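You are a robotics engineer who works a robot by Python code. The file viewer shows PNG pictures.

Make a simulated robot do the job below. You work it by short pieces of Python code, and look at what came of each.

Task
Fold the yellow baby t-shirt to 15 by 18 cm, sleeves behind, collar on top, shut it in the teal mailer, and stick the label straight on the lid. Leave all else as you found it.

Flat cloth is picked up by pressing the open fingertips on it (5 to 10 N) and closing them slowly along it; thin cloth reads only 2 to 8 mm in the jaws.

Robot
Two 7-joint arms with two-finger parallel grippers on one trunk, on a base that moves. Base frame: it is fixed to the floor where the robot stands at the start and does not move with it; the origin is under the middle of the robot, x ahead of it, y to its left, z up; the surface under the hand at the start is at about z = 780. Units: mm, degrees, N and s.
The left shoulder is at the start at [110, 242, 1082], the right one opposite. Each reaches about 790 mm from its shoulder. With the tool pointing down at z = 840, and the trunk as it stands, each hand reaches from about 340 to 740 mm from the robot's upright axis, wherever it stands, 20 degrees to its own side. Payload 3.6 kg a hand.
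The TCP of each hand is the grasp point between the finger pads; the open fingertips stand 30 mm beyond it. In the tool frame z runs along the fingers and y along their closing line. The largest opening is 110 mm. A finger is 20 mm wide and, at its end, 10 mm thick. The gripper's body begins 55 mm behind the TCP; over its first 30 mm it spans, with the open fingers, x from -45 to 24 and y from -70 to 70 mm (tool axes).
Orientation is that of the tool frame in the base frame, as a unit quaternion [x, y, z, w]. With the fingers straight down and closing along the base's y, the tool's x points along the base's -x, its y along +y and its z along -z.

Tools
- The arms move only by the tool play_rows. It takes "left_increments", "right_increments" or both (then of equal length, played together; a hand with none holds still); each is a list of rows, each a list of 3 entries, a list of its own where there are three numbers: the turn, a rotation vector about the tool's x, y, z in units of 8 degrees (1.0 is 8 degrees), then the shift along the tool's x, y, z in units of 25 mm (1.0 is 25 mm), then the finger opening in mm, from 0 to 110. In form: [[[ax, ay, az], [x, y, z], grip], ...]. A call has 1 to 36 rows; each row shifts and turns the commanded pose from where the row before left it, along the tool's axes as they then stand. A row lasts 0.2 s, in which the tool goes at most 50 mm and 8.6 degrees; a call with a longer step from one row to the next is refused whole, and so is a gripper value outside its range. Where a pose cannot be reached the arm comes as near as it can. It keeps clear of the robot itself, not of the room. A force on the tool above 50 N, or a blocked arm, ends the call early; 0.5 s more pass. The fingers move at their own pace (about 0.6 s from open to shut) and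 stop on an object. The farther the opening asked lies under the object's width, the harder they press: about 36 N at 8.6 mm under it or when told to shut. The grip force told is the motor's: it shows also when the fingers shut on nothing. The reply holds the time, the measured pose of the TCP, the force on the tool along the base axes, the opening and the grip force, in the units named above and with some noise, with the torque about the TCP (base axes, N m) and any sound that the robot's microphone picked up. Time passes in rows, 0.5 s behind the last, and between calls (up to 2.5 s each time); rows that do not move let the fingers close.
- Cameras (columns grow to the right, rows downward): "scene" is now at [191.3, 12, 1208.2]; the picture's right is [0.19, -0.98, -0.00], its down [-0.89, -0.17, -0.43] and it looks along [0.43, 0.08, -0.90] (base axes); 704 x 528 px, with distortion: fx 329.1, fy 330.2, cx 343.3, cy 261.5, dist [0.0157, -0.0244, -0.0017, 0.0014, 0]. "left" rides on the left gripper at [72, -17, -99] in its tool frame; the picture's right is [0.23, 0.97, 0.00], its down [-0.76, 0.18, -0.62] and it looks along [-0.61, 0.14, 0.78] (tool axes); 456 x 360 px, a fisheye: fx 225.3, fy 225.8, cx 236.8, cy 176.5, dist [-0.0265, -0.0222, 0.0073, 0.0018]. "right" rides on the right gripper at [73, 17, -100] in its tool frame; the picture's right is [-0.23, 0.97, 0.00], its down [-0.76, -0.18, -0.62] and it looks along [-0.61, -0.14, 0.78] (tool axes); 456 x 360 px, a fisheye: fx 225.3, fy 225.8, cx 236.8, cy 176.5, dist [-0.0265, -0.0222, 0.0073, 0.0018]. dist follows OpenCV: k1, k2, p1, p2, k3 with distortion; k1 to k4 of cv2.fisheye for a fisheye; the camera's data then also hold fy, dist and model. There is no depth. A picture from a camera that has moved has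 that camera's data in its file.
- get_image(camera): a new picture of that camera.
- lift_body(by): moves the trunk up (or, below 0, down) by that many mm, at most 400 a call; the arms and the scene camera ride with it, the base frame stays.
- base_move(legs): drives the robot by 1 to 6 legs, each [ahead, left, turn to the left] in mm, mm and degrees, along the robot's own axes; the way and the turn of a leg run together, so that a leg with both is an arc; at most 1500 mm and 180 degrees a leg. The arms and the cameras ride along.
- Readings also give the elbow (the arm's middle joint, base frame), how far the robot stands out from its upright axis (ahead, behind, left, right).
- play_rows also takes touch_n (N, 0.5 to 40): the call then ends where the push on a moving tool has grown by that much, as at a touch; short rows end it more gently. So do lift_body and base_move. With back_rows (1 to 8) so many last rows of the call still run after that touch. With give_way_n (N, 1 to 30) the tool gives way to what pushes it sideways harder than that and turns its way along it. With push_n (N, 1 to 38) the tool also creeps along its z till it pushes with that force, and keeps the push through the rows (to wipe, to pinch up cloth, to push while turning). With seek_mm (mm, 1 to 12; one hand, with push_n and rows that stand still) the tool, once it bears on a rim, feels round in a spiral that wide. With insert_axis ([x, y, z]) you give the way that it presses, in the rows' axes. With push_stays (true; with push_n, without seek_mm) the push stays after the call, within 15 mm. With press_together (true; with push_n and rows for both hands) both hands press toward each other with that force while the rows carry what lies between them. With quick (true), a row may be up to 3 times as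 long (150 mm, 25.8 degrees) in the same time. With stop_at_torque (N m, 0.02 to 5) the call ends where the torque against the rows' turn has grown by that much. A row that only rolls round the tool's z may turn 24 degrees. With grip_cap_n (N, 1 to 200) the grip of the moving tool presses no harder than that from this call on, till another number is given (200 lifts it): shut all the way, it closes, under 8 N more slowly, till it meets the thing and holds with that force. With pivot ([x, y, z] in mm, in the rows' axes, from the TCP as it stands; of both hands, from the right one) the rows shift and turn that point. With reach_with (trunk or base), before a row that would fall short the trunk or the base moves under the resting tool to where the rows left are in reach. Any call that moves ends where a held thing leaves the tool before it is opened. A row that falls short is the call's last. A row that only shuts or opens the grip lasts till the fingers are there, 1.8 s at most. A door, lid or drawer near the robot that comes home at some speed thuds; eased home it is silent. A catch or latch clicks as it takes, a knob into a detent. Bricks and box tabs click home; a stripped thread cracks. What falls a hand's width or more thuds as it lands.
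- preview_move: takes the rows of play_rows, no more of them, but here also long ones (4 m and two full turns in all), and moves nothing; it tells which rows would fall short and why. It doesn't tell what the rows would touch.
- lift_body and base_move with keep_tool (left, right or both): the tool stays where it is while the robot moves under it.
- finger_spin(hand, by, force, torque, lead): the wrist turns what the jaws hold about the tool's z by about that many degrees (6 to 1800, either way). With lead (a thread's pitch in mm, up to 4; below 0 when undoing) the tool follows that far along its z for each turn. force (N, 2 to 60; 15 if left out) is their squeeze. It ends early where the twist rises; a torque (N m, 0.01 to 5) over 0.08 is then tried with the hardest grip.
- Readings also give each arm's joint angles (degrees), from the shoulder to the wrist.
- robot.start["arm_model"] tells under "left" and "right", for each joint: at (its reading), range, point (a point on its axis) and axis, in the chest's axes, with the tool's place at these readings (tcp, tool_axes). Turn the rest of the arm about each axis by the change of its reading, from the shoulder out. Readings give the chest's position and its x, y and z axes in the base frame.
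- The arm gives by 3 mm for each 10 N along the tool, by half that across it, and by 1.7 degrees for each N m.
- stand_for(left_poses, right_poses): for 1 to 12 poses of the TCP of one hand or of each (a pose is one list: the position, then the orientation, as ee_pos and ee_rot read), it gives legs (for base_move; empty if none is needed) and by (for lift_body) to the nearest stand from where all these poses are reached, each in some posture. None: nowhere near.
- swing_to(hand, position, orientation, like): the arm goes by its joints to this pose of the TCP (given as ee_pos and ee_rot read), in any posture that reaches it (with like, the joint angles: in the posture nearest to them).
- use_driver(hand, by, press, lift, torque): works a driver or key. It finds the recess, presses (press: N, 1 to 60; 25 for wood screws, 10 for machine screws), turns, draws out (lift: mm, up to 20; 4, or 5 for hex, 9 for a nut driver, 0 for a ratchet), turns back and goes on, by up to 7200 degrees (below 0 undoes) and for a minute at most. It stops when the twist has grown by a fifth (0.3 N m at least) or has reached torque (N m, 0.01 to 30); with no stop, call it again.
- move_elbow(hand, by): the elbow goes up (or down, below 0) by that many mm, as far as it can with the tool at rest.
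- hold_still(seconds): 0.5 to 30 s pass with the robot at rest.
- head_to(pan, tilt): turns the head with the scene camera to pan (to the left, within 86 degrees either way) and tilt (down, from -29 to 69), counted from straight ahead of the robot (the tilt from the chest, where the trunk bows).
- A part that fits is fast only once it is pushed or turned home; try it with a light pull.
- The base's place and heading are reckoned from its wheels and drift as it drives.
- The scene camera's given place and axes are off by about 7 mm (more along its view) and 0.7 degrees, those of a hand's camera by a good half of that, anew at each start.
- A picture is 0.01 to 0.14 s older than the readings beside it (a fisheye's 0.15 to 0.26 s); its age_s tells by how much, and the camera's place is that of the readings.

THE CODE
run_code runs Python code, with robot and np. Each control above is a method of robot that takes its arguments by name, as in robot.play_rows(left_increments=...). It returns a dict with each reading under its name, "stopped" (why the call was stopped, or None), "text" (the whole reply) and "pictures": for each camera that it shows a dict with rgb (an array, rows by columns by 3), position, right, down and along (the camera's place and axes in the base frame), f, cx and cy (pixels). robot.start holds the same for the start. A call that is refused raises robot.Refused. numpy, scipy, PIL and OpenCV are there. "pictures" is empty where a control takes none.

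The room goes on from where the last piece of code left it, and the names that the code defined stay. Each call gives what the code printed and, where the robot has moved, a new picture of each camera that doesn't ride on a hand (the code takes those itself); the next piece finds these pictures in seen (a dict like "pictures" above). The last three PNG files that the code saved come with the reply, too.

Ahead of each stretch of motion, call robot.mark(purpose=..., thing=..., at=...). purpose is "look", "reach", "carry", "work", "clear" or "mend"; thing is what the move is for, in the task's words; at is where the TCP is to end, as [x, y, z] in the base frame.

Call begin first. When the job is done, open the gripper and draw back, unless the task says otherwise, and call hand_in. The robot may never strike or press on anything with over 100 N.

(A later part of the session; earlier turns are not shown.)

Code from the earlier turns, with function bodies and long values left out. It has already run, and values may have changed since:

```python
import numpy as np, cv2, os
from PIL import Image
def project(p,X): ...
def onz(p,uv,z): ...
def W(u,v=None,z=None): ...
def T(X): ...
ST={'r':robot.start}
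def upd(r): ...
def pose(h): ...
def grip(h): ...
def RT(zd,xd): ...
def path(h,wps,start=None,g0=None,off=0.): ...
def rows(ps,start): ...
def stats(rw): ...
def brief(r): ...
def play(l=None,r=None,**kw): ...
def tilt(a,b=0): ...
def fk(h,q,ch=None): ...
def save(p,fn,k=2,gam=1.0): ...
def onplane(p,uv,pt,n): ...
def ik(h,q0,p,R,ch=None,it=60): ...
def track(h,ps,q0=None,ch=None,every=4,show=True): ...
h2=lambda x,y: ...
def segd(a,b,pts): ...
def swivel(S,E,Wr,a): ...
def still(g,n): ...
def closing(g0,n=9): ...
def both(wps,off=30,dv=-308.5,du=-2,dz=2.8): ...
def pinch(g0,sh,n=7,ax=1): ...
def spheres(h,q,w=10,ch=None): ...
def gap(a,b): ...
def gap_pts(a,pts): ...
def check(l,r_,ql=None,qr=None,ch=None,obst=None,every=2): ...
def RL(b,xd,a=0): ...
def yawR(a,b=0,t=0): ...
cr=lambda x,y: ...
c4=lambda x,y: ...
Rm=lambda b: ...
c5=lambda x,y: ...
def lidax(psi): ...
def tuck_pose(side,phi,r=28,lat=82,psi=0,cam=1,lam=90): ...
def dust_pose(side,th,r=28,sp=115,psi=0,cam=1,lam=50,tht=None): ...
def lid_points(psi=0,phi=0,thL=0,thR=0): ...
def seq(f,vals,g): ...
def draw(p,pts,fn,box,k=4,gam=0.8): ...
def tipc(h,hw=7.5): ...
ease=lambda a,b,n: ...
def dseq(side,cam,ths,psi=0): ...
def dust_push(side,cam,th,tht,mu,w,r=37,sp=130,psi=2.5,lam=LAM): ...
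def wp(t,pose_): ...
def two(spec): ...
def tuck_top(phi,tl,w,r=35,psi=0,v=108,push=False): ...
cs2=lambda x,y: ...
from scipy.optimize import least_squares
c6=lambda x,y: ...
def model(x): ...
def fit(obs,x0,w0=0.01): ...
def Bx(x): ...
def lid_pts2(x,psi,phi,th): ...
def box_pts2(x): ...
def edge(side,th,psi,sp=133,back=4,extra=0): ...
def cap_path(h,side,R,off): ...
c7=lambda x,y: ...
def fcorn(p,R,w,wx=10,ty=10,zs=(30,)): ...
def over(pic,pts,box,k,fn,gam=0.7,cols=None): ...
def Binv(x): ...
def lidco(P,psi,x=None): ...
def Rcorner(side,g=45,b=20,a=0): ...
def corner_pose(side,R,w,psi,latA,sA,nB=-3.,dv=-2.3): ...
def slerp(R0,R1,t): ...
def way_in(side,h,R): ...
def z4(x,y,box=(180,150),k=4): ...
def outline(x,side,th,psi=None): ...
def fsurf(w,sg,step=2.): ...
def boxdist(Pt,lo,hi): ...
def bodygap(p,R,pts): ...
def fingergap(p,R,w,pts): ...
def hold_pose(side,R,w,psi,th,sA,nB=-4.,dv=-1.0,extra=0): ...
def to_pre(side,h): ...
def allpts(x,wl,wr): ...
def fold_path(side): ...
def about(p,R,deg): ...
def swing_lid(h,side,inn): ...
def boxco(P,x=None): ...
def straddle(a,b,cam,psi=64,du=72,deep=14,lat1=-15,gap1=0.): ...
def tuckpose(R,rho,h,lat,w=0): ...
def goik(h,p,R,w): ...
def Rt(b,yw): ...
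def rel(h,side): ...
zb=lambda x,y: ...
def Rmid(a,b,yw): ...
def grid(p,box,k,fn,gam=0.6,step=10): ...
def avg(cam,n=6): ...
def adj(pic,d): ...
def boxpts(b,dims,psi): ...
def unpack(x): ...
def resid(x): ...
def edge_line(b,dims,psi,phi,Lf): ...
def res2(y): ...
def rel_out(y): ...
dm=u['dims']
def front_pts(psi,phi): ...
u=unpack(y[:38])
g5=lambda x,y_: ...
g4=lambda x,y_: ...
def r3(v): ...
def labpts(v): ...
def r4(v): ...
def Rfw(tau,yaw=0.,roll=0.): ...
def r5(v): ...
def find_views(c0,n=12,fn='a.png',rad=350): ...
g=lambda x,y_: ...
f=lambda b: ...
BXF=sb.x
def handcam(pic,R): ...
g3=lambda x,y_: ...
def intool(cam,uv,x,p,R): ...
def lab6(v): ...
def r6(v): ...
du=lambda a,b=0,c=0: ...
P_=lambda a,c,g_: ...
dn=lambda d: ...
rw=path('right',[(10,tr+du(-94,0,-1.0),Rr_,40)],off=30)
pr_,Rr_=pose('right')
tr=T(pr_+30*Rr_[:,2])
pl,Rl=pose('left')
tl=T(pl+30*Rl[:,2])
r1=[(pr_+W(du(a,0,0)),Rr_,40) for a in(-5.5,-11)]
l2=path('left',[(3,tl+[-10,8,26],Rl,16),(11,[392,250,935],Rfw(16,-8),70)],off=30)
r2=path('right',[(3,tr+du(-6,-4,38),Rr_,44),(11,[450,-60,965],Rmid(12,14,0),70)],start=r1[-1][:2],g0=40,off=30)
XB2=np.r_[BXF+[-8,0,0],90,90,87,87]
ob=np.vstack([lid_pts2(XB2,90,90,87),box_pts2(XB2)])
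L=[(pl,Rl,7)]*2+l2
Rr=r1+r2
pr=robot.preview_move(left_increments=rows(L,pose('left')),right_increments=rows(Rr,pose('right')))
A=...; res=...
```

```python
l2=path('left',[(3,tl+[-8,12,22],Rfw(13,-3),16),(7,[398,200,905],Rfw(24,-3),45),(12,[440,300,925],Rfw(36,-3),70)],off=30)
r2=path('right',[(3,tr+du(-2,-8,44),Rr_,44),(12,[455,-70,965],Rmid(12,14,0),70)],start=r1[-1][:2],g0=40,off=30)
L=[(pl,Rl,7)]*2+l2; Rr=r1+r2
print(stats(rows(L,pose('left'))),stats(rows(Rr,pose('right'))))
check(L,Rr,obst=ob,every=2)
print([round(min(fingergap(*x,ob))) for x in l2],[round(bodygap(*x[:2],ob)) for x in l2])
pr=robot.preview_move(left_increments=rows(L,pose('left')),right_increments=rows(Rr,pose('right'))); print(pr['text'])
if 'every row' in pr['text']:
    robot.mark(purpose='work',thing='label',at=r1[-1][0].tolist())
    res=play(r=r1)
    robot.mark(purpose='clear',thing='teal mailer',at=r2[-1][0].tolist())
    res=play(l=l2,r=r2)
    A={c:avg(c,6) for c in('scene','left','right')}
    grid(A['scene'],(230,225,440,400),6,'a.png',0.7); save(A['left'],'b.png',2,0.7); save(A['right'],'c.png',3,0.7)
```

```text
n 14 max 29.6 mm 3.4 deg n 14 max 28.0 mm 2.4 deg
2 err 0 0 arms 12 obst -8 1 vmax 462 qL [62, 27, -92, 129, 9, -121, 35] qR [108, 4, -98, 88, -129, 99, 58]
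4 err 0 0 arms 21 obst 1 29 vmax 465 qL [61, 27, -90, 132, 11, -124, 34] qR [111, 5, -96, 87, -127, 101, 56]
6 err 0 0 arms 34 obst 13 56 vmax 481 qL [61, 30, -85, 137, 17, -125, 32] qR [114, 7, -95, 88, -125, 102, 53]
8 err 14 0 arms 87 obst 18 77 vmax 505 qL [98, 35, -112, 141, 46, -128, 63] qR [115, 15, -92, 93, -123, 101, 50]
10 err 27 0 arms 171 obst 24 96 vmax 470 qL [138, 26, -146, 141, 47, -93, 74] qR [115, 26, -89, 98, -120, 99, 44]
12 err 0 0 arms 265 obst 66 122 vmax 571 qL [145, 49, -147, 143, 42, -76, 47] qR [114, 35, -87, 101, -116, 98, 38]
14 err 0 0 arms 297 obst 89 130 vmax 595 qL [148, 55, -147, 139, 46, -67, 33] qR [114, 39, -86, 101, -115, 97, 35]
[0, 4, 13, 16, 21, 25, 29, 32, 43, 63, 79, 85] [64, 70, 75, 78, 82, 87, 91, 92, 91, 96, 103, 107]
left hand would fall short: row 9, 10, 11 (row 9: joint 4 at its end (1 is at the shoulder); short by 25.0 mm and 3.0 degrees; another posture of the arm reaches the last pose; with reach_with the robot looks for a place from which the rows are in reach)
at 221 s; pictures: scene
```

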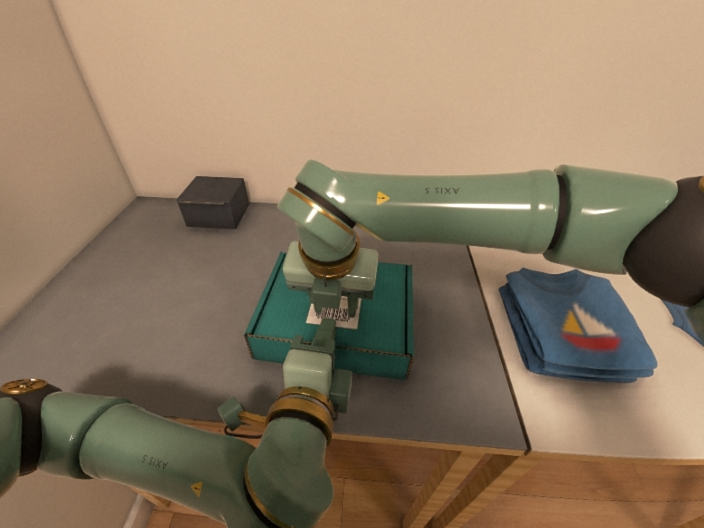

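```python
l2=path('left',[(3,tl+[-3,10,26],Rfw(12,-3),16),(7,[446,190,915],Rfw(11,-3),45),(12,[495,305,925],Rfw(10,-3),70)],off=30)
r2=path('right',[(3,tr+du(4,-12,48),Rr_,44),(12,[465,-75,965],Rmid(12,14,0),70)],start=r1[-1][:2],g0=40,off=30)
L=[(pl,Rl,7)]*2+l2; Rr=r1+r2
print(stats(rows(L,pose('left'))),stats(rows(Rr,pose('right'))))
check(L,Rr,obst=ob,every=1)
print([round(min(fingergap(*x,ob))) for x in l2],[round(bodygap(*x[:2],ob)) for x in l2])
pr=robot.preview_move(left_increments=rows(L,pose('left')),right_increments=rows(Rr,pose('right'))); print(pr['text'])
```

```text
n 14 max 33.0 mm 0.4 deg n 14 max 27.5 mm 2.4 deg
1 err 0 0 arms 17 obst -8 1 vmax 462 qL [62, 27, -92, 129, 9, -121, 35] qR [108, 4, -98, 86, -129, 99, 57]
2 err 0 0 arms 12 obst -8 1 vmax 462 qL [62, 27, -92, 129, 9, -121, 35] qR [108, 4, -98, 88, -129, 99, 58]
3 err 0 0 arms 16 obst -4 11 vmax 463 qL [61, 27, -91, 130, 10, -122, 35] qR [109, 4, -97, 87, -128, 99, 57]
4 err 0 0 arms 21 obst 4 32 vmax 464 qL [61, 27, -89, 132, 11, -123, 34] qR [111, 5, -96, 87, -127, 101, 55]
5 err 0 0 arms 29 obst 14 49 vmax 468 qL [61, 28, -88, 134, 13, -124, 33] qR [113, 6, -95, 86, -125, 102, 53]
6 err 0 0 arms 32 obst 19 60 vmax 479 qL [63, 30, -87, 135, 14, -123, 33] qR [114, 8, -95, 87, -125, 102, 51]
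7 err 0 0 arms 49 obst 25 71 vmax 500 qL [66, 34, -86, 136, 16, -119, 32] qR [115, 11, -94, 89, -124, 102, 50]
8 err 0 0 arms 86 obst 31 80 vmax 524 qL [70, 40, -86, 137, 16, -113, 31] qR [115, 16, -93, 92, -123, 101, 48]
9 err 0 0 arms 128 obst 33 89 vmax 546 qL [73, 45, -86, 137, 16, -107, 30] qR [115, 21, -91, 95, -121, 100, 45]
10 err 0 0 arms 178 obst 34 99 vmax 568 qL [75, 50, -87, 136, 14, -100, 29] qR [115, 27, -90, 96, -119, 99, 42]
11 err 0 0 arms 220 obst 40 113 vmax 590 qL [78, 56, -88, 135, 12, -91, 28] qR [115, 31, -88, 98, -118, 98, 39]
12 err 0 0 arms 262 obst 57 123 vmax 607 qL [79, 61, -89, 133, 9, -82, 27] qR [114, 35, -87, 98, -116, 97, 36]
13 err 0 0 arms 290 obst 75 128 vmax 617 qL [81, 65, -89, 132, 7, -76, 26] qR [114, 37, -86, 99, -115, 97, 34]
14 err 0 0 arms 303 obst 82 130 vmax 621 qL [81, 66, -89, 131, 6, -74, 26] qR [114, 38, -86, 99, -114, 97, 33]
[0, 7, 17, 22, 29, 34, 36, 37, 43, 63, 82, 89] [63, 67, 70, 67, 56, 43, 33, 26, 24, 42, 62, 71]
every row is in reach
at 221 s; pictures: scene
```

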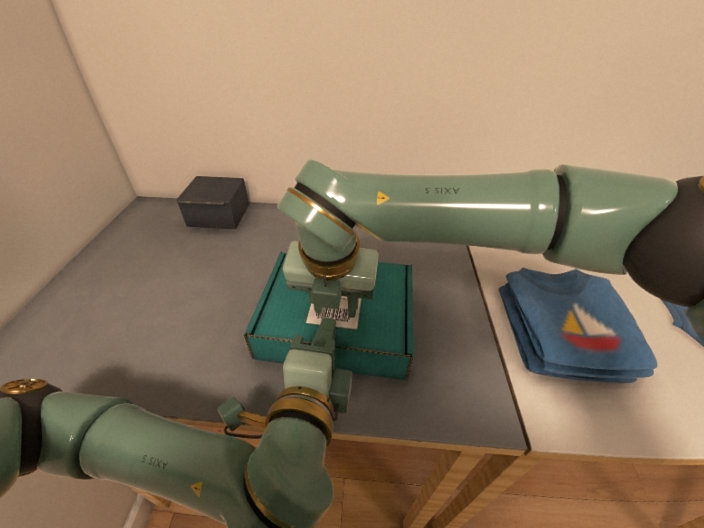

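```python
robot.mark(purpose='work',thing='label',at=r1[-1][0].tolist())
res=play(r=r1)
robot.mark(purpose='clear',thing='teal mailer',at=r2[-1][0].tolist())
res=play(l=l2,r=r2)
A={c:avg(c,6) for c in('scene','left','right')}
grid(A['scene'],(230,225,440,400),6,'a.png',0.7); save(A['left'],'b.png',2,0.7); save(A['right'],'c.png',3,0.7)
```

```text
right_increments n 2 max 5.5 mm 0.0 deg
t 221.3 stopped: None
left tcp [369.  107.5 860. ] tip [398.3 105.7 854. ] z [0.98, -0.06, -0.2] x [0.06, 1.0, 0.0] F [-1.8 -0.7  4.8] w 5.5 gf 0.1 q [61.5, 26.8, -91.9, 129.1, 8.8, -121.1, 35.4] elb [213.3 406.3 882.1]
right tcp [415.2  94.8 875.5] tip [421.7  94.4 846.2] z [0.22, -0.01, -0.98] x [0.97, -0.06, 0.22] F [ 2.9 -0.6  7.2] w 40.0 gf 0.0 q [107.8, 3.8, -97.6, 87.8, -129.3, 98.8, 58.4] elb [ 313.7 -183.9 1096. ]
>> right joints allow a turn about the tool's z of: [130.0, -240.0]
left_increments n 12 max 33.0 mm 0.4 deg
right_increments n 12 max 27.5 mm 2.4 deg
t 224.8 stopped: None
left tcp [466.4 306.8 928.3] tip [495.8 305.3 922.9] z [0.98, -0.05, -0.18] x [0.05, 1.0, 0.01] F [-0.1 -0.7 -0.1] w 69.5 gf 0.2 q [79.8, 65.9, -88.3, 130.8, 6.1, -73.9, 25.3] elb [ 140.9  564.8 1018.1]
right tcp [459.1 -80.6 988.9] tip [464.9 -73.5 960.3] z [0.19, 0.24, -0.95] x [0.98, -0.05, 0.19] F [ 0.1 -0.1  0.4] w 69.9 gf 0.1 q [113.8, 38.1, -86.4, 98.7, -113.9, 96.4, 33.6] elb [ 259.7 -362.  1125.8]
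>> left joints allow a turn about the tool's z of: [230.0, -260.0]
>> right joints allow a turn about the tool's z of: [160.0, -210.0]
at 225 s; pictures: scene, a.png, b.png, c.png
```

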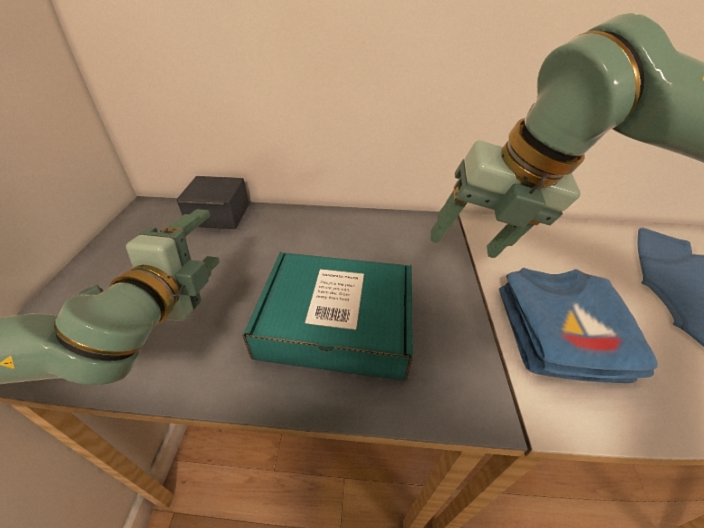

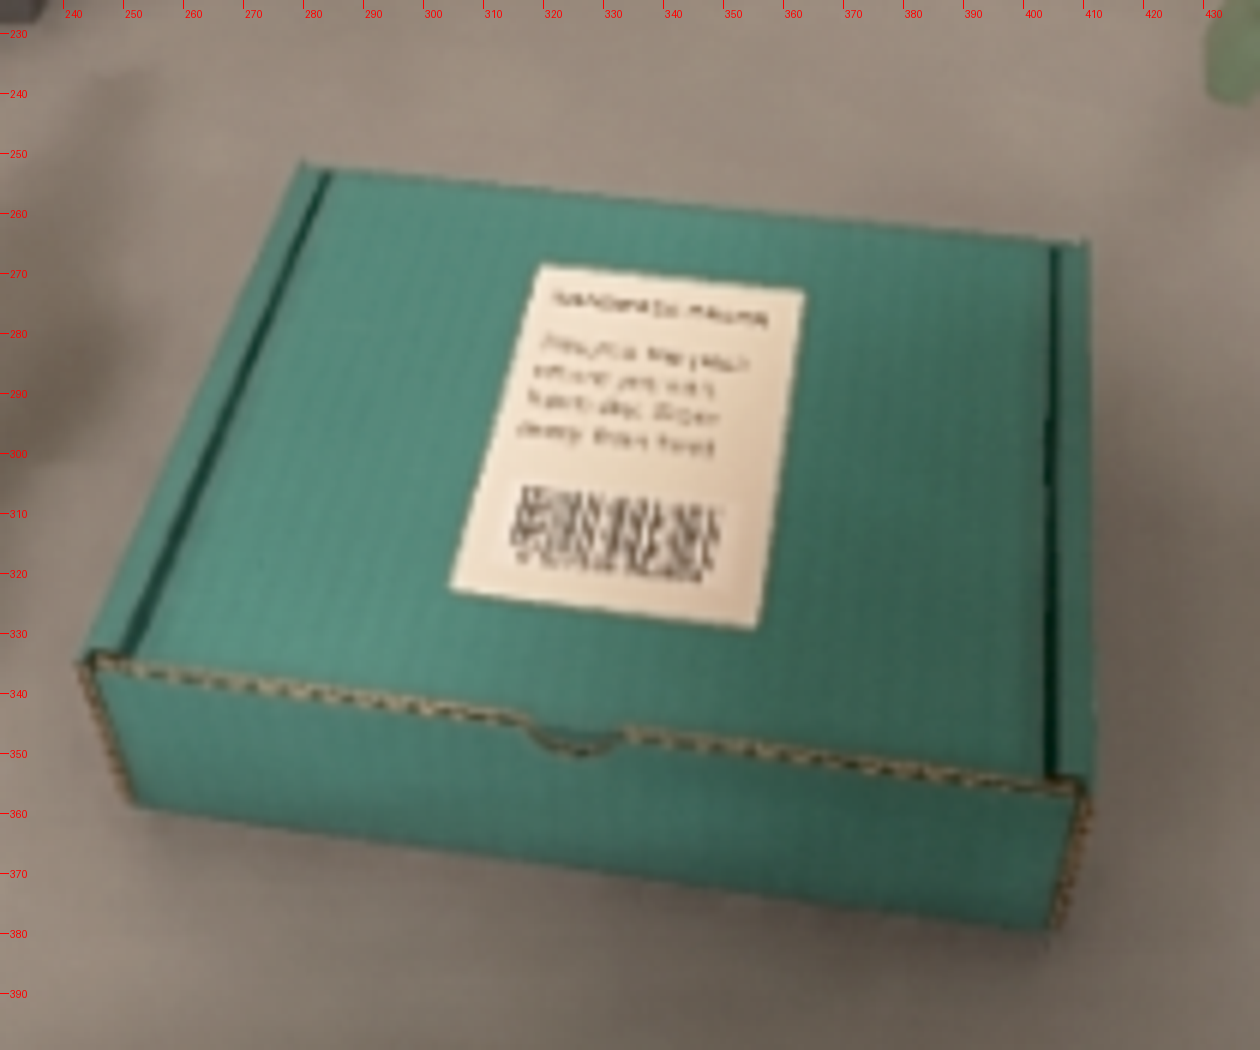

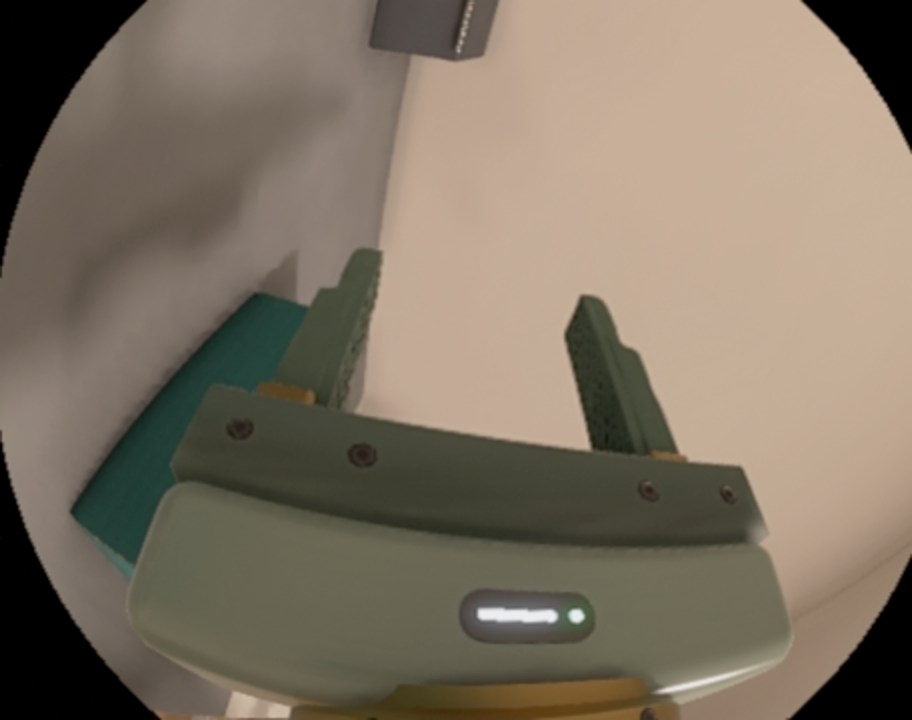

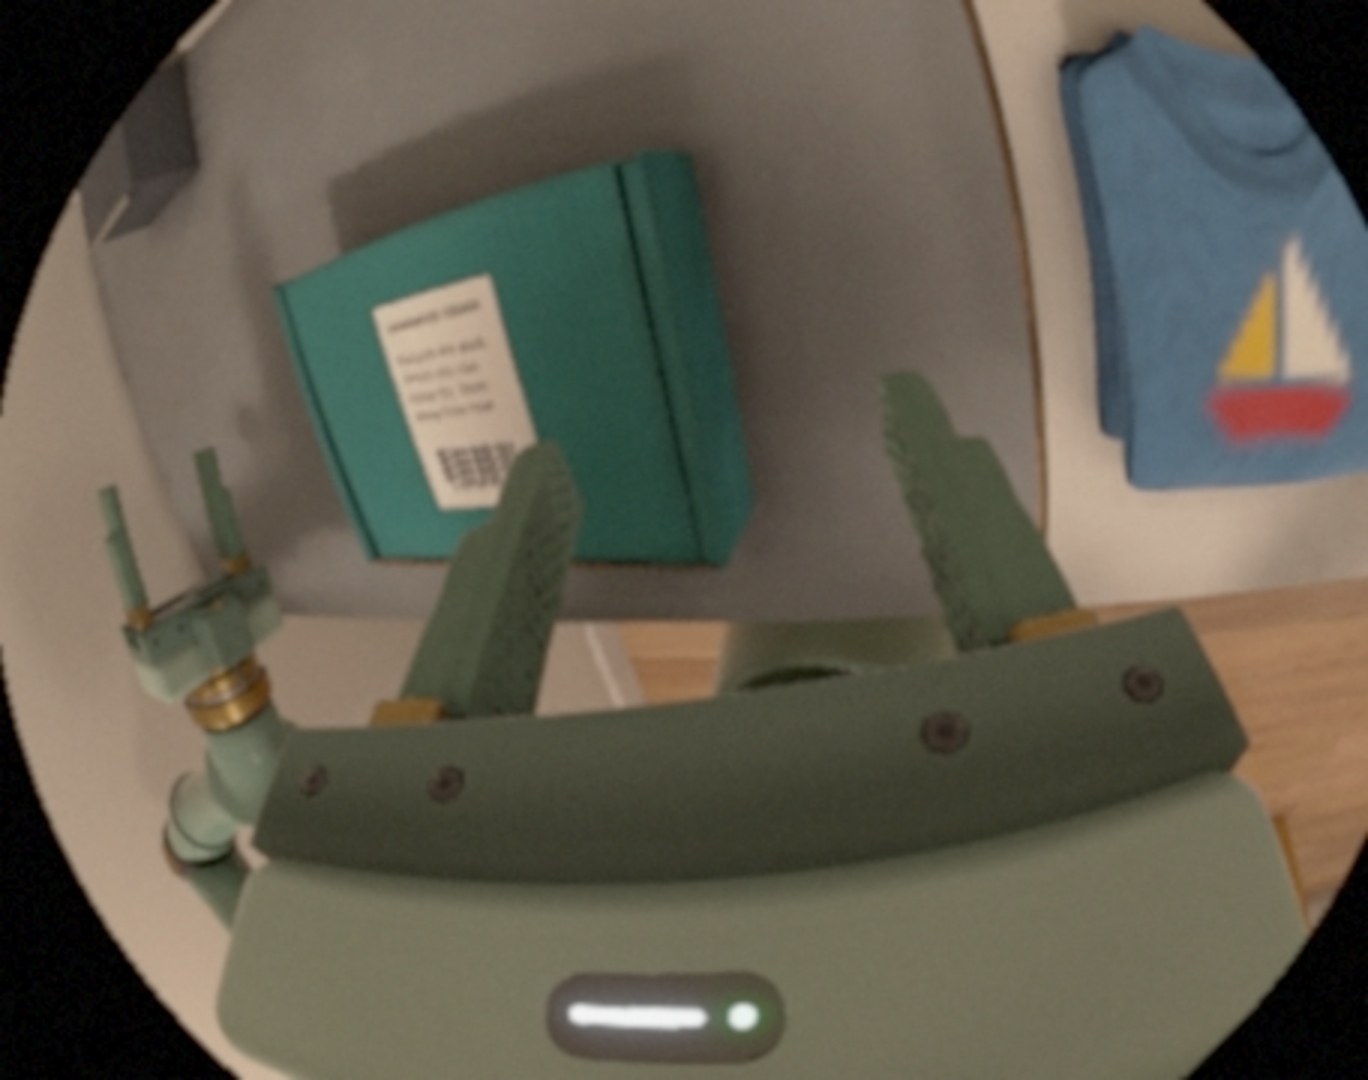

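```python
res=upd(robot.hold_still(seconds=3))
A={c:avg(c,6) for c in('scene','right')}
cs=adj(A['scene'],u['sc']); g6=lambda x,y_:(230+x/6-.5,225+y_/6-.5)
OB=[('FTL',g6(77,665)),('FTR',g6(1095,795)),('FBL',g6(129,806)),('FBR',g6(1055,933)),('BTL',g6(302,159)),('BTR',g6(1089,239))]
sb=least_squares(lambda b: np.concatenate([project(cs,boxpts(b,dm,90)[k])-q for k,q in OB]),BXF); Bi=Binv(sb.x); print('box',sb.x,np.round(sb.fun,1).tolist())
C={k:Bi(T(onz(cs,q,843.5)))[0] for k,q in dict(FL=g6(539,262),FR=g6(807,290),NR=g6(757,630),NL=g6(448,589)).items()}
print({k:np.round(v[:2],1).tolist() for k,v in C.items()})
ang=lambda a,b: np.degrees(np.arctan2(*(C[a]-C[b])[[1,0]]))
print('edge angles',ang('FL','NL'),ang('FR','NR'),ang('FL','FR')-90,ang('NL','NR')-90)
def top(pic,z,ur,vr,s=1.0):
    uu,vv_=np.meshgrid(np.arange(ur[1],ur[0],-s),np.arange(vr[1],vr[0],-s),indexing='ij')
    uv=project(pic,W(np.stack([uu,vv_,np.full_like(uu,z)],-1).reshape(-1,3))).reshape(*uu.shape,2).astype(np.float32)
    return cv2.remap((255*(pic['rgb']/255.)**.7).astype(np.uint8),uv[...,0],uv[...,1],cv2.INTER_CUBIC)
Image.fromarray(np.vstack([top(robot.start['pictures']['scene'],800,(250.,850.),(-750.,680.)),top(A['scene'],800,(250.,850.),(-750.,680.))])).save('a.png')
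Image.fromarray(top(cs,843.5,(340.,590.),(-50.,250.),0.3)).save('b.png')
```

```text
box [370.3 102.3  -3.3] [0.6, -0.7, -0.2, -0.3, 0.1, 0.4, -0.0, 0.5, -0.3, 0.2, -0.2, 0.3]
{'FL': [151.3, 38.2], 'FR': [151.5, -39.4], 'NR': [33.3, -38.8], 'NL': [34.1, 37.6]}
edge angles 0.2807518618689314 -0.3360411996574602 0.14329886636204492 -0.5798540165029209
at 228 s; pictures: scene, a.png, b.png
```

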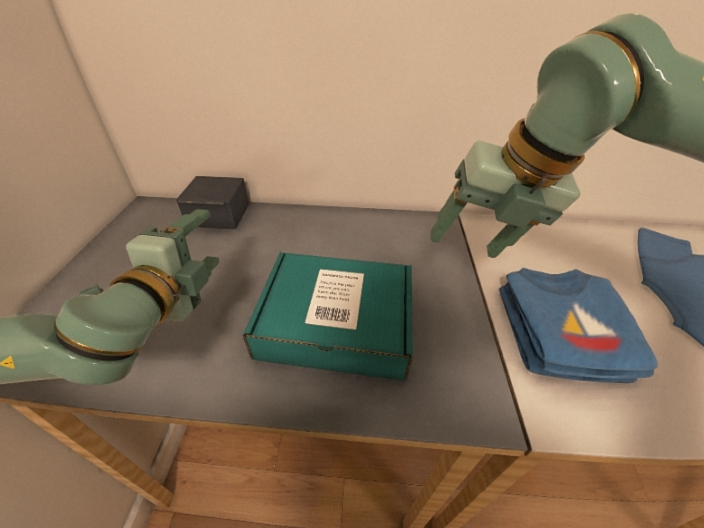

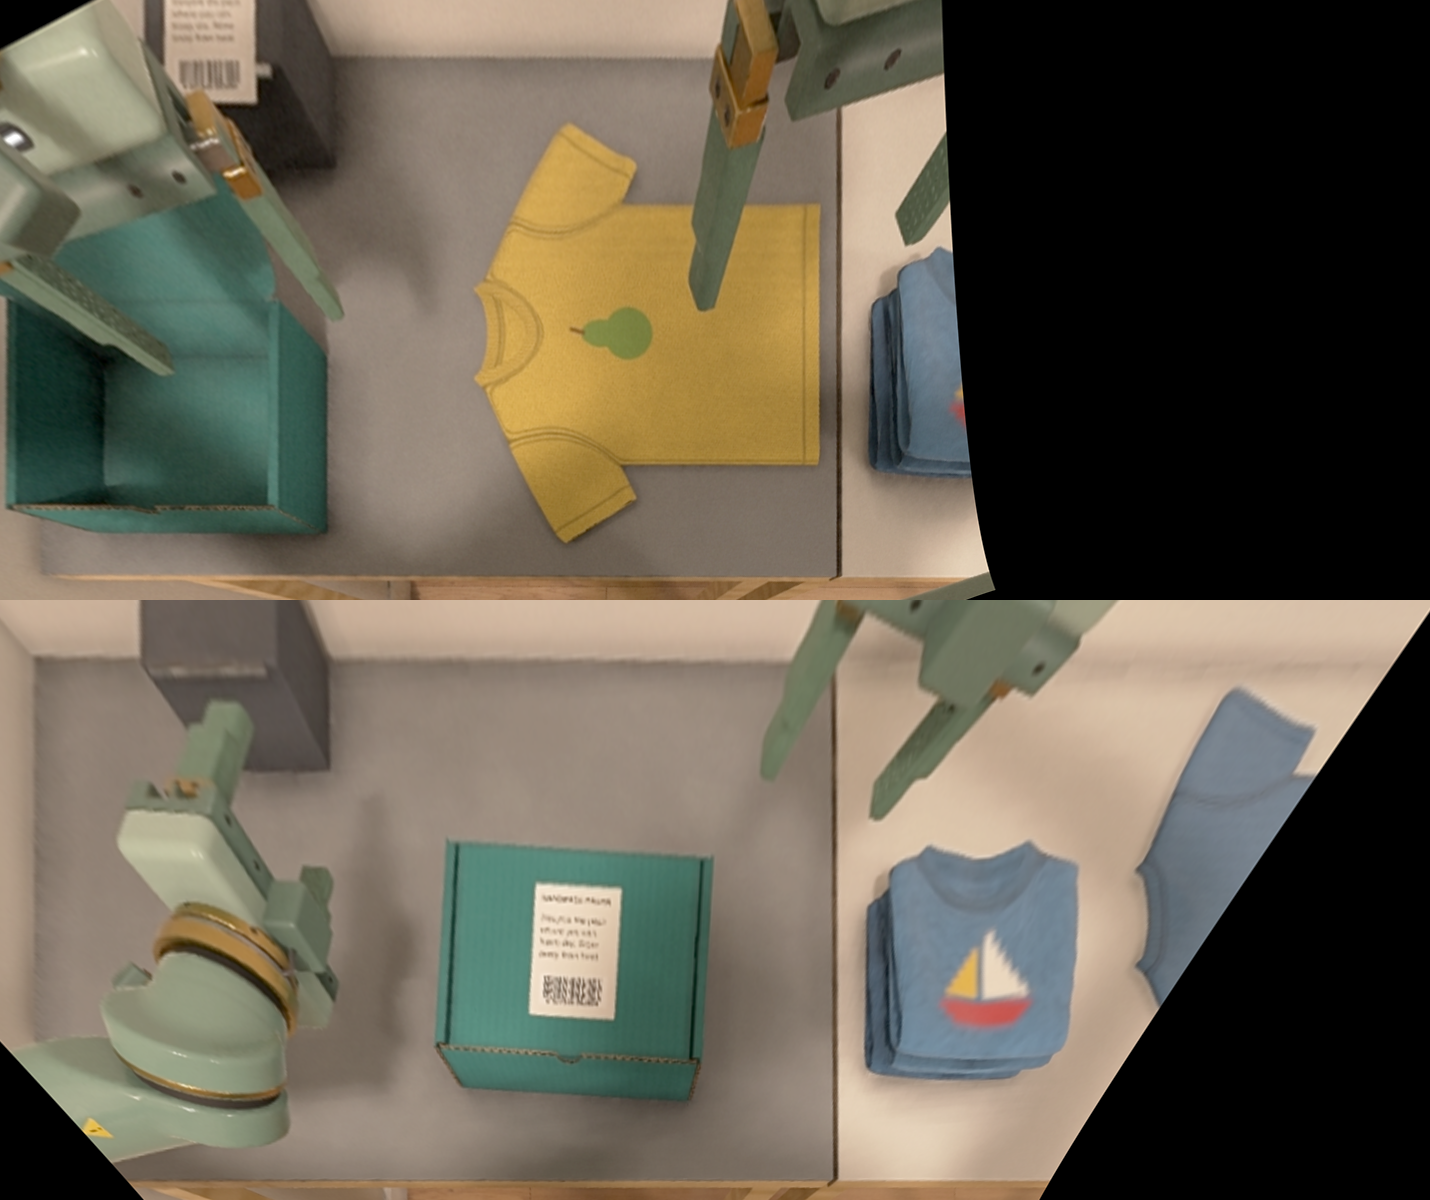

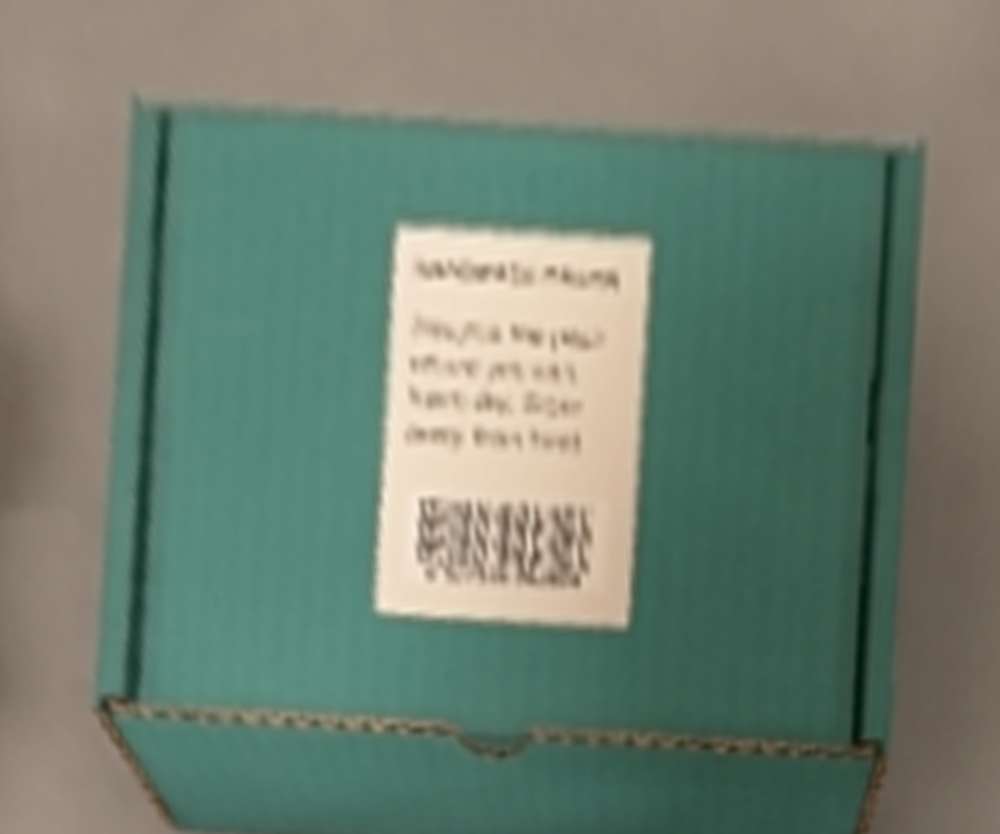

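```python
p0=robot.start['pictures']['scene']
grid(p0,(0,180,300,440),4,'a.png',0.7); print(T(p0['position']))
```

```text
[ 177.9   71.5 1208.2]
at 228 s; pictures: a.png
```

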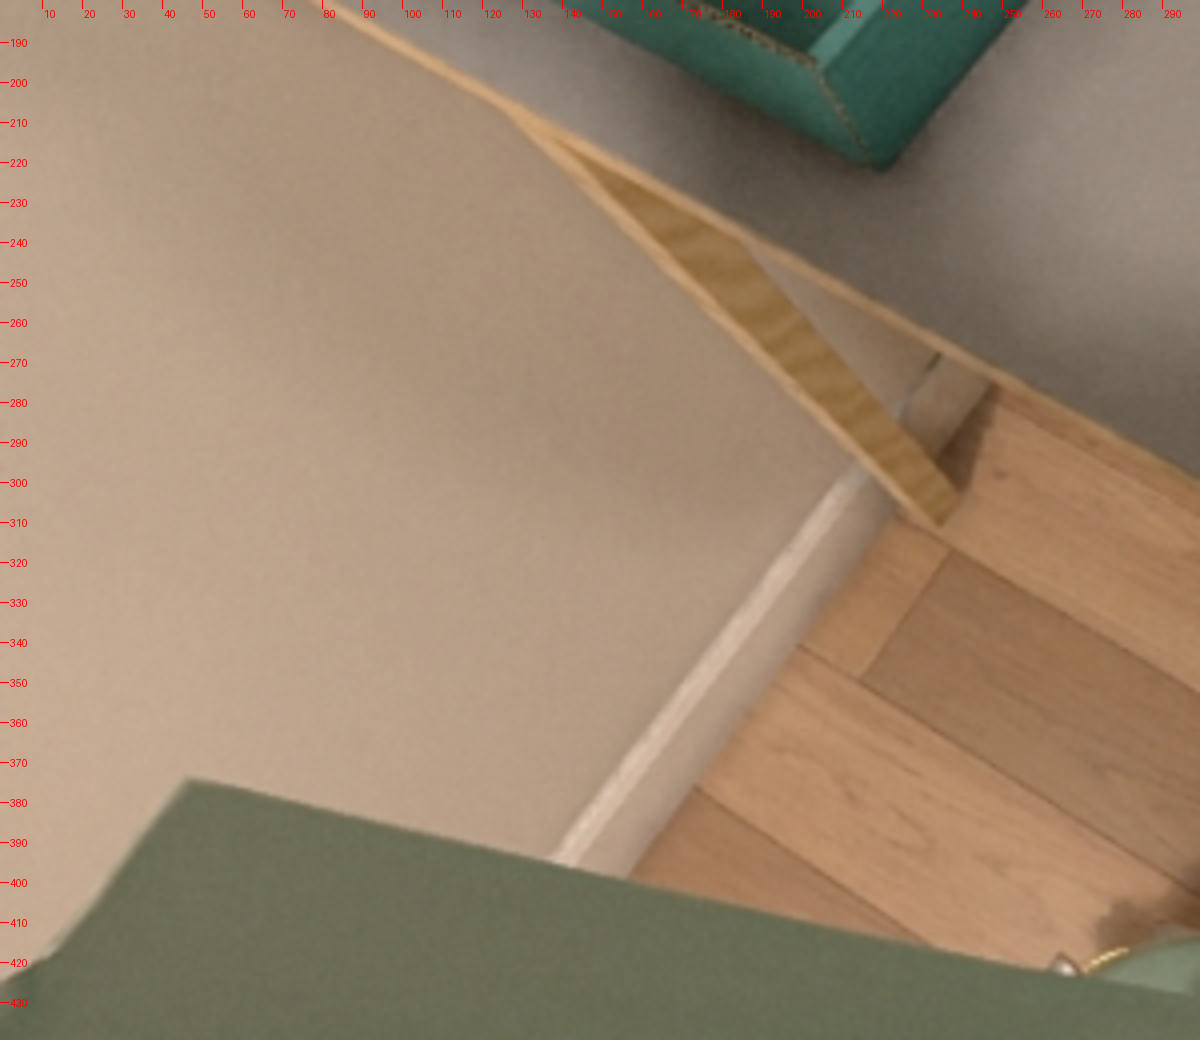

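```python
grid(p0,(40,40,320,240),5,'a.png',0.7)
print('FBR',T(onz(p0,(220,222),780)),'FTR',T(onz(p0,(204,196),844.5)))
qR=ST['r']['right_joint angles']; pR,RR_=pose('right')
for a,b in[(10,45),(15,50),(20,55),(0,50)]:
    for yw in(90,-90):
        R=RT(tilt(a,b),(0,np.sign(yw),0.01))
        ps=path('right',[(12,[462,-40,815],R,80),(26,[415,362,815],R,80)],off=30)
        o=track('right',ps,show=False)
        print(a,b,yw,[ (np.round(o[i][0]).astype(int).tolist(),round(o[i][1])) for i in(11,18,25)],'y',np.round(T(R[:,1]),2))
```

```text
FBR [[325.1 368.8 780. ]] FTR [[325.2 368.7 844.5]]
10 45 90 [([85, 45, -83, 95, -89, 55, -72], 0), ([88, 16, -89, 88, -110, 48, -38], 0), ([88, -20, -89, 51, -110, 47, -39], 0)] y [ 1.  -0.   0.2]
10 45 -90 [([74, 43, -67, 95, -101, 66, 106], 0), ([78, 14, -75, 88, -122, 61, 135], 0), ([81, -21, -76, 51, -125, 56, 135], 0)] y [-1.  -0.  -0.2]
15 50 90 [([82, 47, -82, 97, -85, 48, -78], 0), ([87, 18, -90, 91, -112, 40, -37], 0), ([86, -17, -90, 57, -115, 40, -34], 0)] y [ 1.  -0.   0.3]
15 50 -90 [([70, 45, -65, 97, -98, 59, 102], 0), ([75, 17, -74, 91, -123, 54, 134], 0), ([77, -18, -76, 57, -129, 50, 137], 0)] y [-1.  -0.  -0.3]
20 55 90 [([78, 49, -80, 97, -79, 43, -86], 0), ([85, 20, -91, 93, -113, 32, -37], 0), ([84, -15, -91, 61, -119, 33, -31], 0)] y [ 0.9 -0.   0.3]
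20 55 -90 [([66, 46, -63, 97, -93, 53, 94], 0), ([72, 18, -73, 93, -123, 47, 131], 0), ([74, -16, -76, 61, -132, 44, 137], 0)] y [-0.9 -0.  -0.3]
0 50 90 [([81, 42, -78, 86, -81, 65, -81], 0), ([84, 16, -84, 81, -95, 51, -51], 0), ([85, -21, -84, 43, -95, 49, -53], 0)] y [ 1.  0. -0.]
0 50 -90 [([74, 41, -66, 86, -91, 72, 99], 0), ([77, 14, -73, 81, -106, 60, 127], 0), ([80, -22, -75, 43, -108, 55, 126], 0)] y [-1. -0.  0.]
at 228 s; pictures: a.png
```

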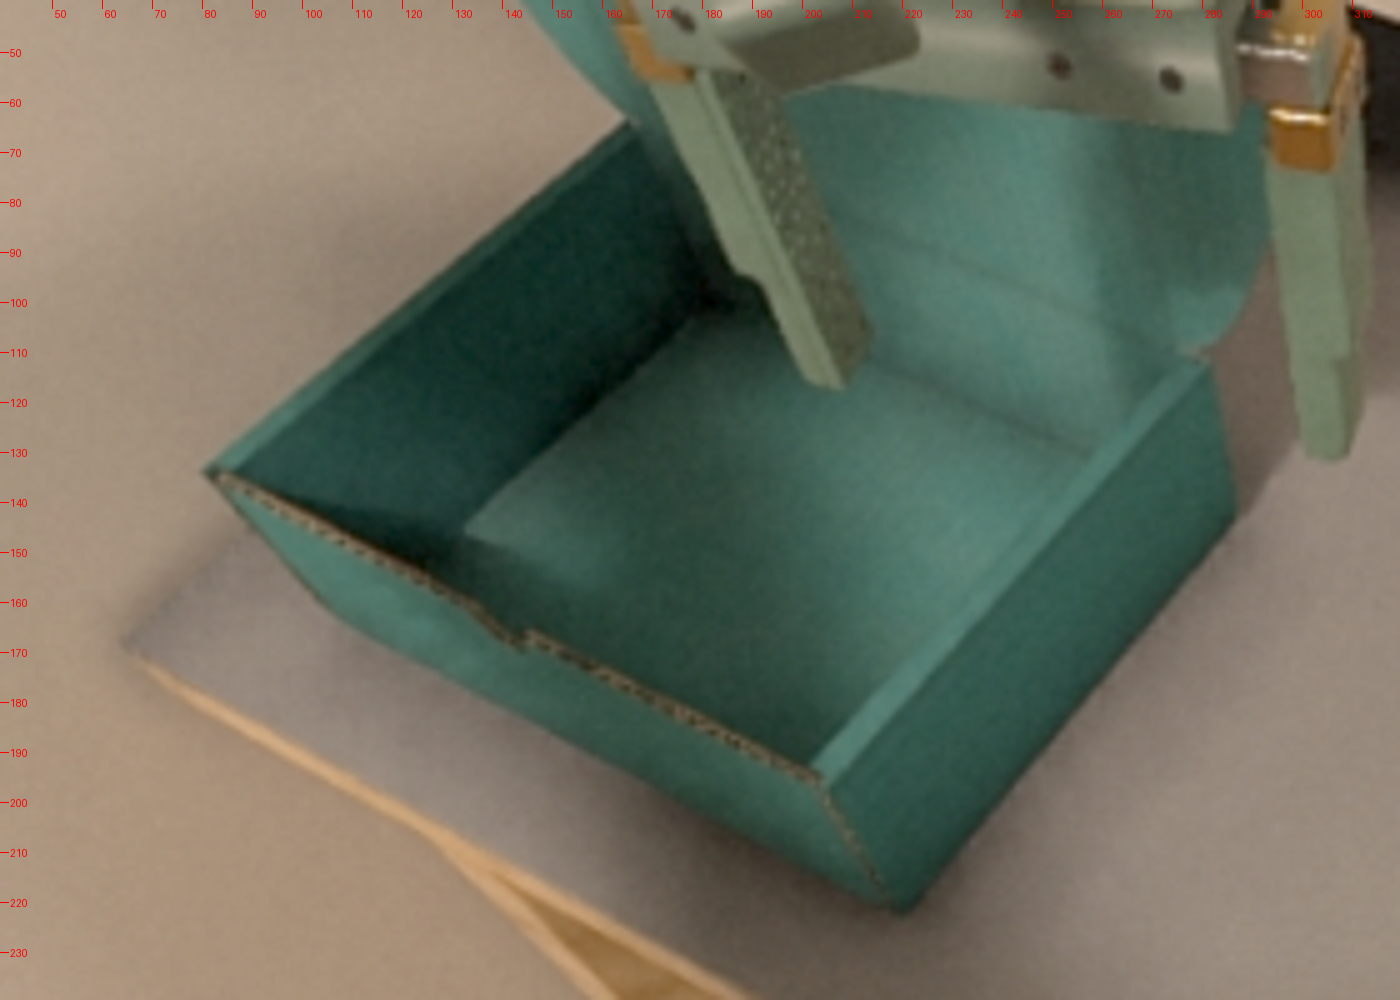

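```python
XB3=np.r_[sb.x,90,90,87,87]; ob=np.vstack([lid_pts2(XB3,90,90,87),box_pts2(XB3)])
RPs=RT(tilt(15,50),(0,1,0)); print(np.round(T(RPs[:,1]),2),np.round(T(RPs[:,0]),2))
pR,RR_=pose('right'); pl,Rl=pose('left')
ra=path('right',[(8,[466,-72,885],slerp(RR_,RPs,0.6),78),(15,[465,-44,818],RPs,80)],off=30)
la_=path('left',[(11,[575,320,1075],Rfw(14,-3),70)],off=30); la_+=[la_[-1]]*4
rb=path('right',[(3,[465,-16,817],RPs,80),(12,[446,175,817],RPs,80),(21,[428,358,817],RPs,80)],start=ra[-1][:2],g0=80,off=30)
rc=path('right',[(3,[426,325,828],RPs,80),(10,[430,200,920],RPs,80)],start=rb[-1][:2],g0=80,off=30)
print(stats(rows(ra,pose('right'))),stats(rows(rb,ra[-1][:2])),stats(rows(la_,pose('left'))))
ql,qr=check(la_,ra,obst=ob,every=3)
stack=W(np.array([[a,b,842] for a in range(365,620,8) for b in range(-400,-185,8)]))
print('stack',[round(gap_pts(spheres('right',x[0],80),stack)) for x in track('right',ra,show=False)],'fingers',[round(min(fingergap(*x,ob))) for x in ra])
print('body',round(bodygap(ra[-1][0]+W([0,22,0]),RPs,ob)))
check([la_[-1]]*31,rb+rc,ql,qr,obst=stack,every=4)
pr=robot.preview_move(left_increments=rows((la_+[la_[-1]]*31)[1::2],pose('left')),right_increments=rows((ra+rb+rc)[1::2],pose('right'))); print(pr['text'])
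```

```text
[ 1.  -0.   0.3] [-0.2  0.7  0.7]
n 15 max 14.2 mm 9.9 deg n 21 max 27.0 mm 0.0 deg n 15 max 23.7 mm 0.5 deg
3 err 0 0 arms 298 obst 100 109 vmax 620 qL [85, 66, -86, 130, 14, -72, 21] qR [110, 42, -86, 104, -115, 88, 25]
6 err 0 0 arms 324 obst 151 71 vmax 617 qL [95, 65, -83, 125, 29, -69, 11] qR [101, 49, -84, 109, -113, 70, 2]
9 err 0 0 arms 369 obst 198 40 vmax 609 qL [103, 62, -82, 119, 42, -67, 1] qR [93, 52, -83, 107, -104, 56, -26]
12 err 0 0 arms 371 obst 211 25 vmax 607 qL [105, 61, -81, 116, 45, -67, -1] qR [85, 50, -82, 101, -91, 49, -60]
15 err 0 0 arms 371 obst 211 17 vmax 607 qL [105, 61, -81, 116, 45, -67, -1] qR [82, 48, -80, 96, -85, 50, -79]
stack [124, 119, 112, 105, 98, 94, 91, 90, 84, 69, 54, 43, 36, 32, 31] fingers [121, 115, 105, 94, 81, 68, 56, 47, 39, 29, 21, 21, 18, 14, 13]
body 58
4 err 0 0 arms 337 obst 535 64 vmax 607 qL [105, 61, -81, 116, 45, -67, -1] qR [83, 42, -82, 96, -90, 47, -71]
8 err 0 0 arms 262 obst 535 83 vmax 607 qL [105, 61, -81, 116, 45, -67, -1] qR [85, 31, -86, 95, -100, 43, -54]
12 err 0 0 arms 181 obst 535 96 vmax 607 qL [105, 61, -81, 116, 45, -67, -1] qR [86, 17, -88, 88, -110, 41, -40]
16 err 0 0 arms 101 obst 535 107 vmax 607 qL [105, 61, -81, 116, 45, -67, -1] qR [87, -1, -89, 74, -115, 41, -34]
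20 err 0 0 arms 66 obst 535 151 vmax 607 qL [105, 61, -81, 116, 45, -67, -1] qR [86, -16, -89, 55, -112, 41, -39]
24 err 0 0 arms 67 obst 535 131 vmax 607 qL [105, 61, -81, 116, 45, -67, -1] qR [88, -9, -89, 66, -115, 41, -33]
28 err 0 0 arms 99 obst 535 137 vmax 607 qL [105, 61, -81, 116, 45, -67, -1] qR [94, 8, -87, 87, -115, 47, -29]
31 err 0 0 arms 121 obst 535 155 vmax 607 qL [105, 61, -81, 116, 45, -67, -1] qR [97, 15, -85, 94, -111, 50, -31]
every row is in reach
at 228 s; pictures: scene
```

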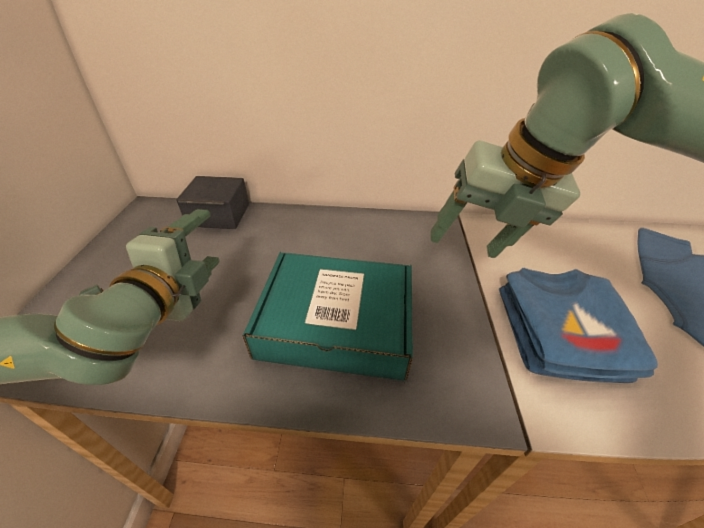

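```python
ra=path('right',[(10,[466,-70,882],slerp(RR_,RPs,0.6),78),(18,[465,-44,818],RPs,80)],off=30)
la_=path('left',[(12,[575,320,1075],Rfw(14,-3),70)],off=30); la_+=[la_[-1]]*6
ok=max(np.linalg.norm(x[0]) for x in rows(ra,pose('right')))*8<8.6 and min(min(fingergap(*x,ob)) for x in ra)>10
print(ok,stats(rows(ra,pose('right'))))
if ok:
    robot.mark(purpose='reach',thing='teal mailer, to put it back where it stood',at=ra[-1][0].tolist())
    res=play(l=la_,r=ra)
    rb=path('right',[(3,[465,-16,817],RPs,80),(12,[446,175,817],RPs,80),(21,[428,358,817],RPs,80)],off=30)
    pr=robot.preview_move(right_increments=rows(rb,pose('right'))); print(pr['text'])
    if res['stopped'] is None and 'every row' in pr['text']:
        robot.mark(purpose='carry',thing='teal mailer, back to where it stood',at=rb[-1][0].tolist())
        res=play(r=rb)
    A={c:avg(c,4) for c in('scene','right')}
    save(A['scene'],'a.png',2,0.7); save(A['right'],'b.png',2,0.7)
```

```text
True n 18 max 11.8 mm 8.0 deg
left_increments n 18 max 21.5 mm 0.5 deg
right_increments n 18 max 11.8 mm 8.0 deg
t 231.8 stopped: None
left tcp [ 546.8  322.3 1081.7] tip [ 575.8  320.7 1074.4] z [0.97, -0.05, -0.24] x [0.05, 1.0, -0.0] F [-0.1 -0.  -0.4] w 69.5 gf 0.1 q [104.5, 61.1, -81.0, 116.4, 44.9, -66.2, -1.4] elb [ 176.7  551.5 1085.9]
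right tcp [460.3 -67.6 837.3] tip [465.6 -44.9 818.4] z [0.18, 0.76, -0.63] x [-0.2, 0.65, 0.73] F [-0.7 -1.9 -1.3] w 80.0 gf 0.0 q [80.6, 47.8, -79.1, 96.2, -85.9, 50.0, -79.0] elb [ 213.5 -403.3  993. ]
>> left joints allow a turn about the tool's z of: [200.0, -260.0]
>> right joints allow a turn about the tool's z of: [310.0, -90.0]
every row is in reach
right_increments n 21 max 27.0 mm 0.2 deg
t 236.3 stopped: None
left tcp [ 546.8  322.3 1081.7] tip [ 575.8  320.7 1074.4] z [0.97, -0.05, -0.24] x [0.05, 1.0, -0.0] F [-0.  -0.3 -0.2] w 69.5 gf 0.0 q [104.4, 61.1, -81.0, 116.3, 44.7, -66.2, -1.3] elb [ 177.1  550.5 1087. ]
right tcp [422.8 335.9 834.1] tip [427.8 358.4 814.9] z [0.17, 0.75, -0.64] x [-0.19, 0.66, 0.73] F [-0.5 -2.3 -1.4] w 80.0 gf 0.0 q [85.1, -17.7, -87.5, 53.2, -112.2, 41.6, -40.8] elb [272.4 -68.9 988.1]
>> right joints allow a turn about the tool's z of: [230.0, -130.0]
at 236 s; pictures: scene, a.png, b.png
```

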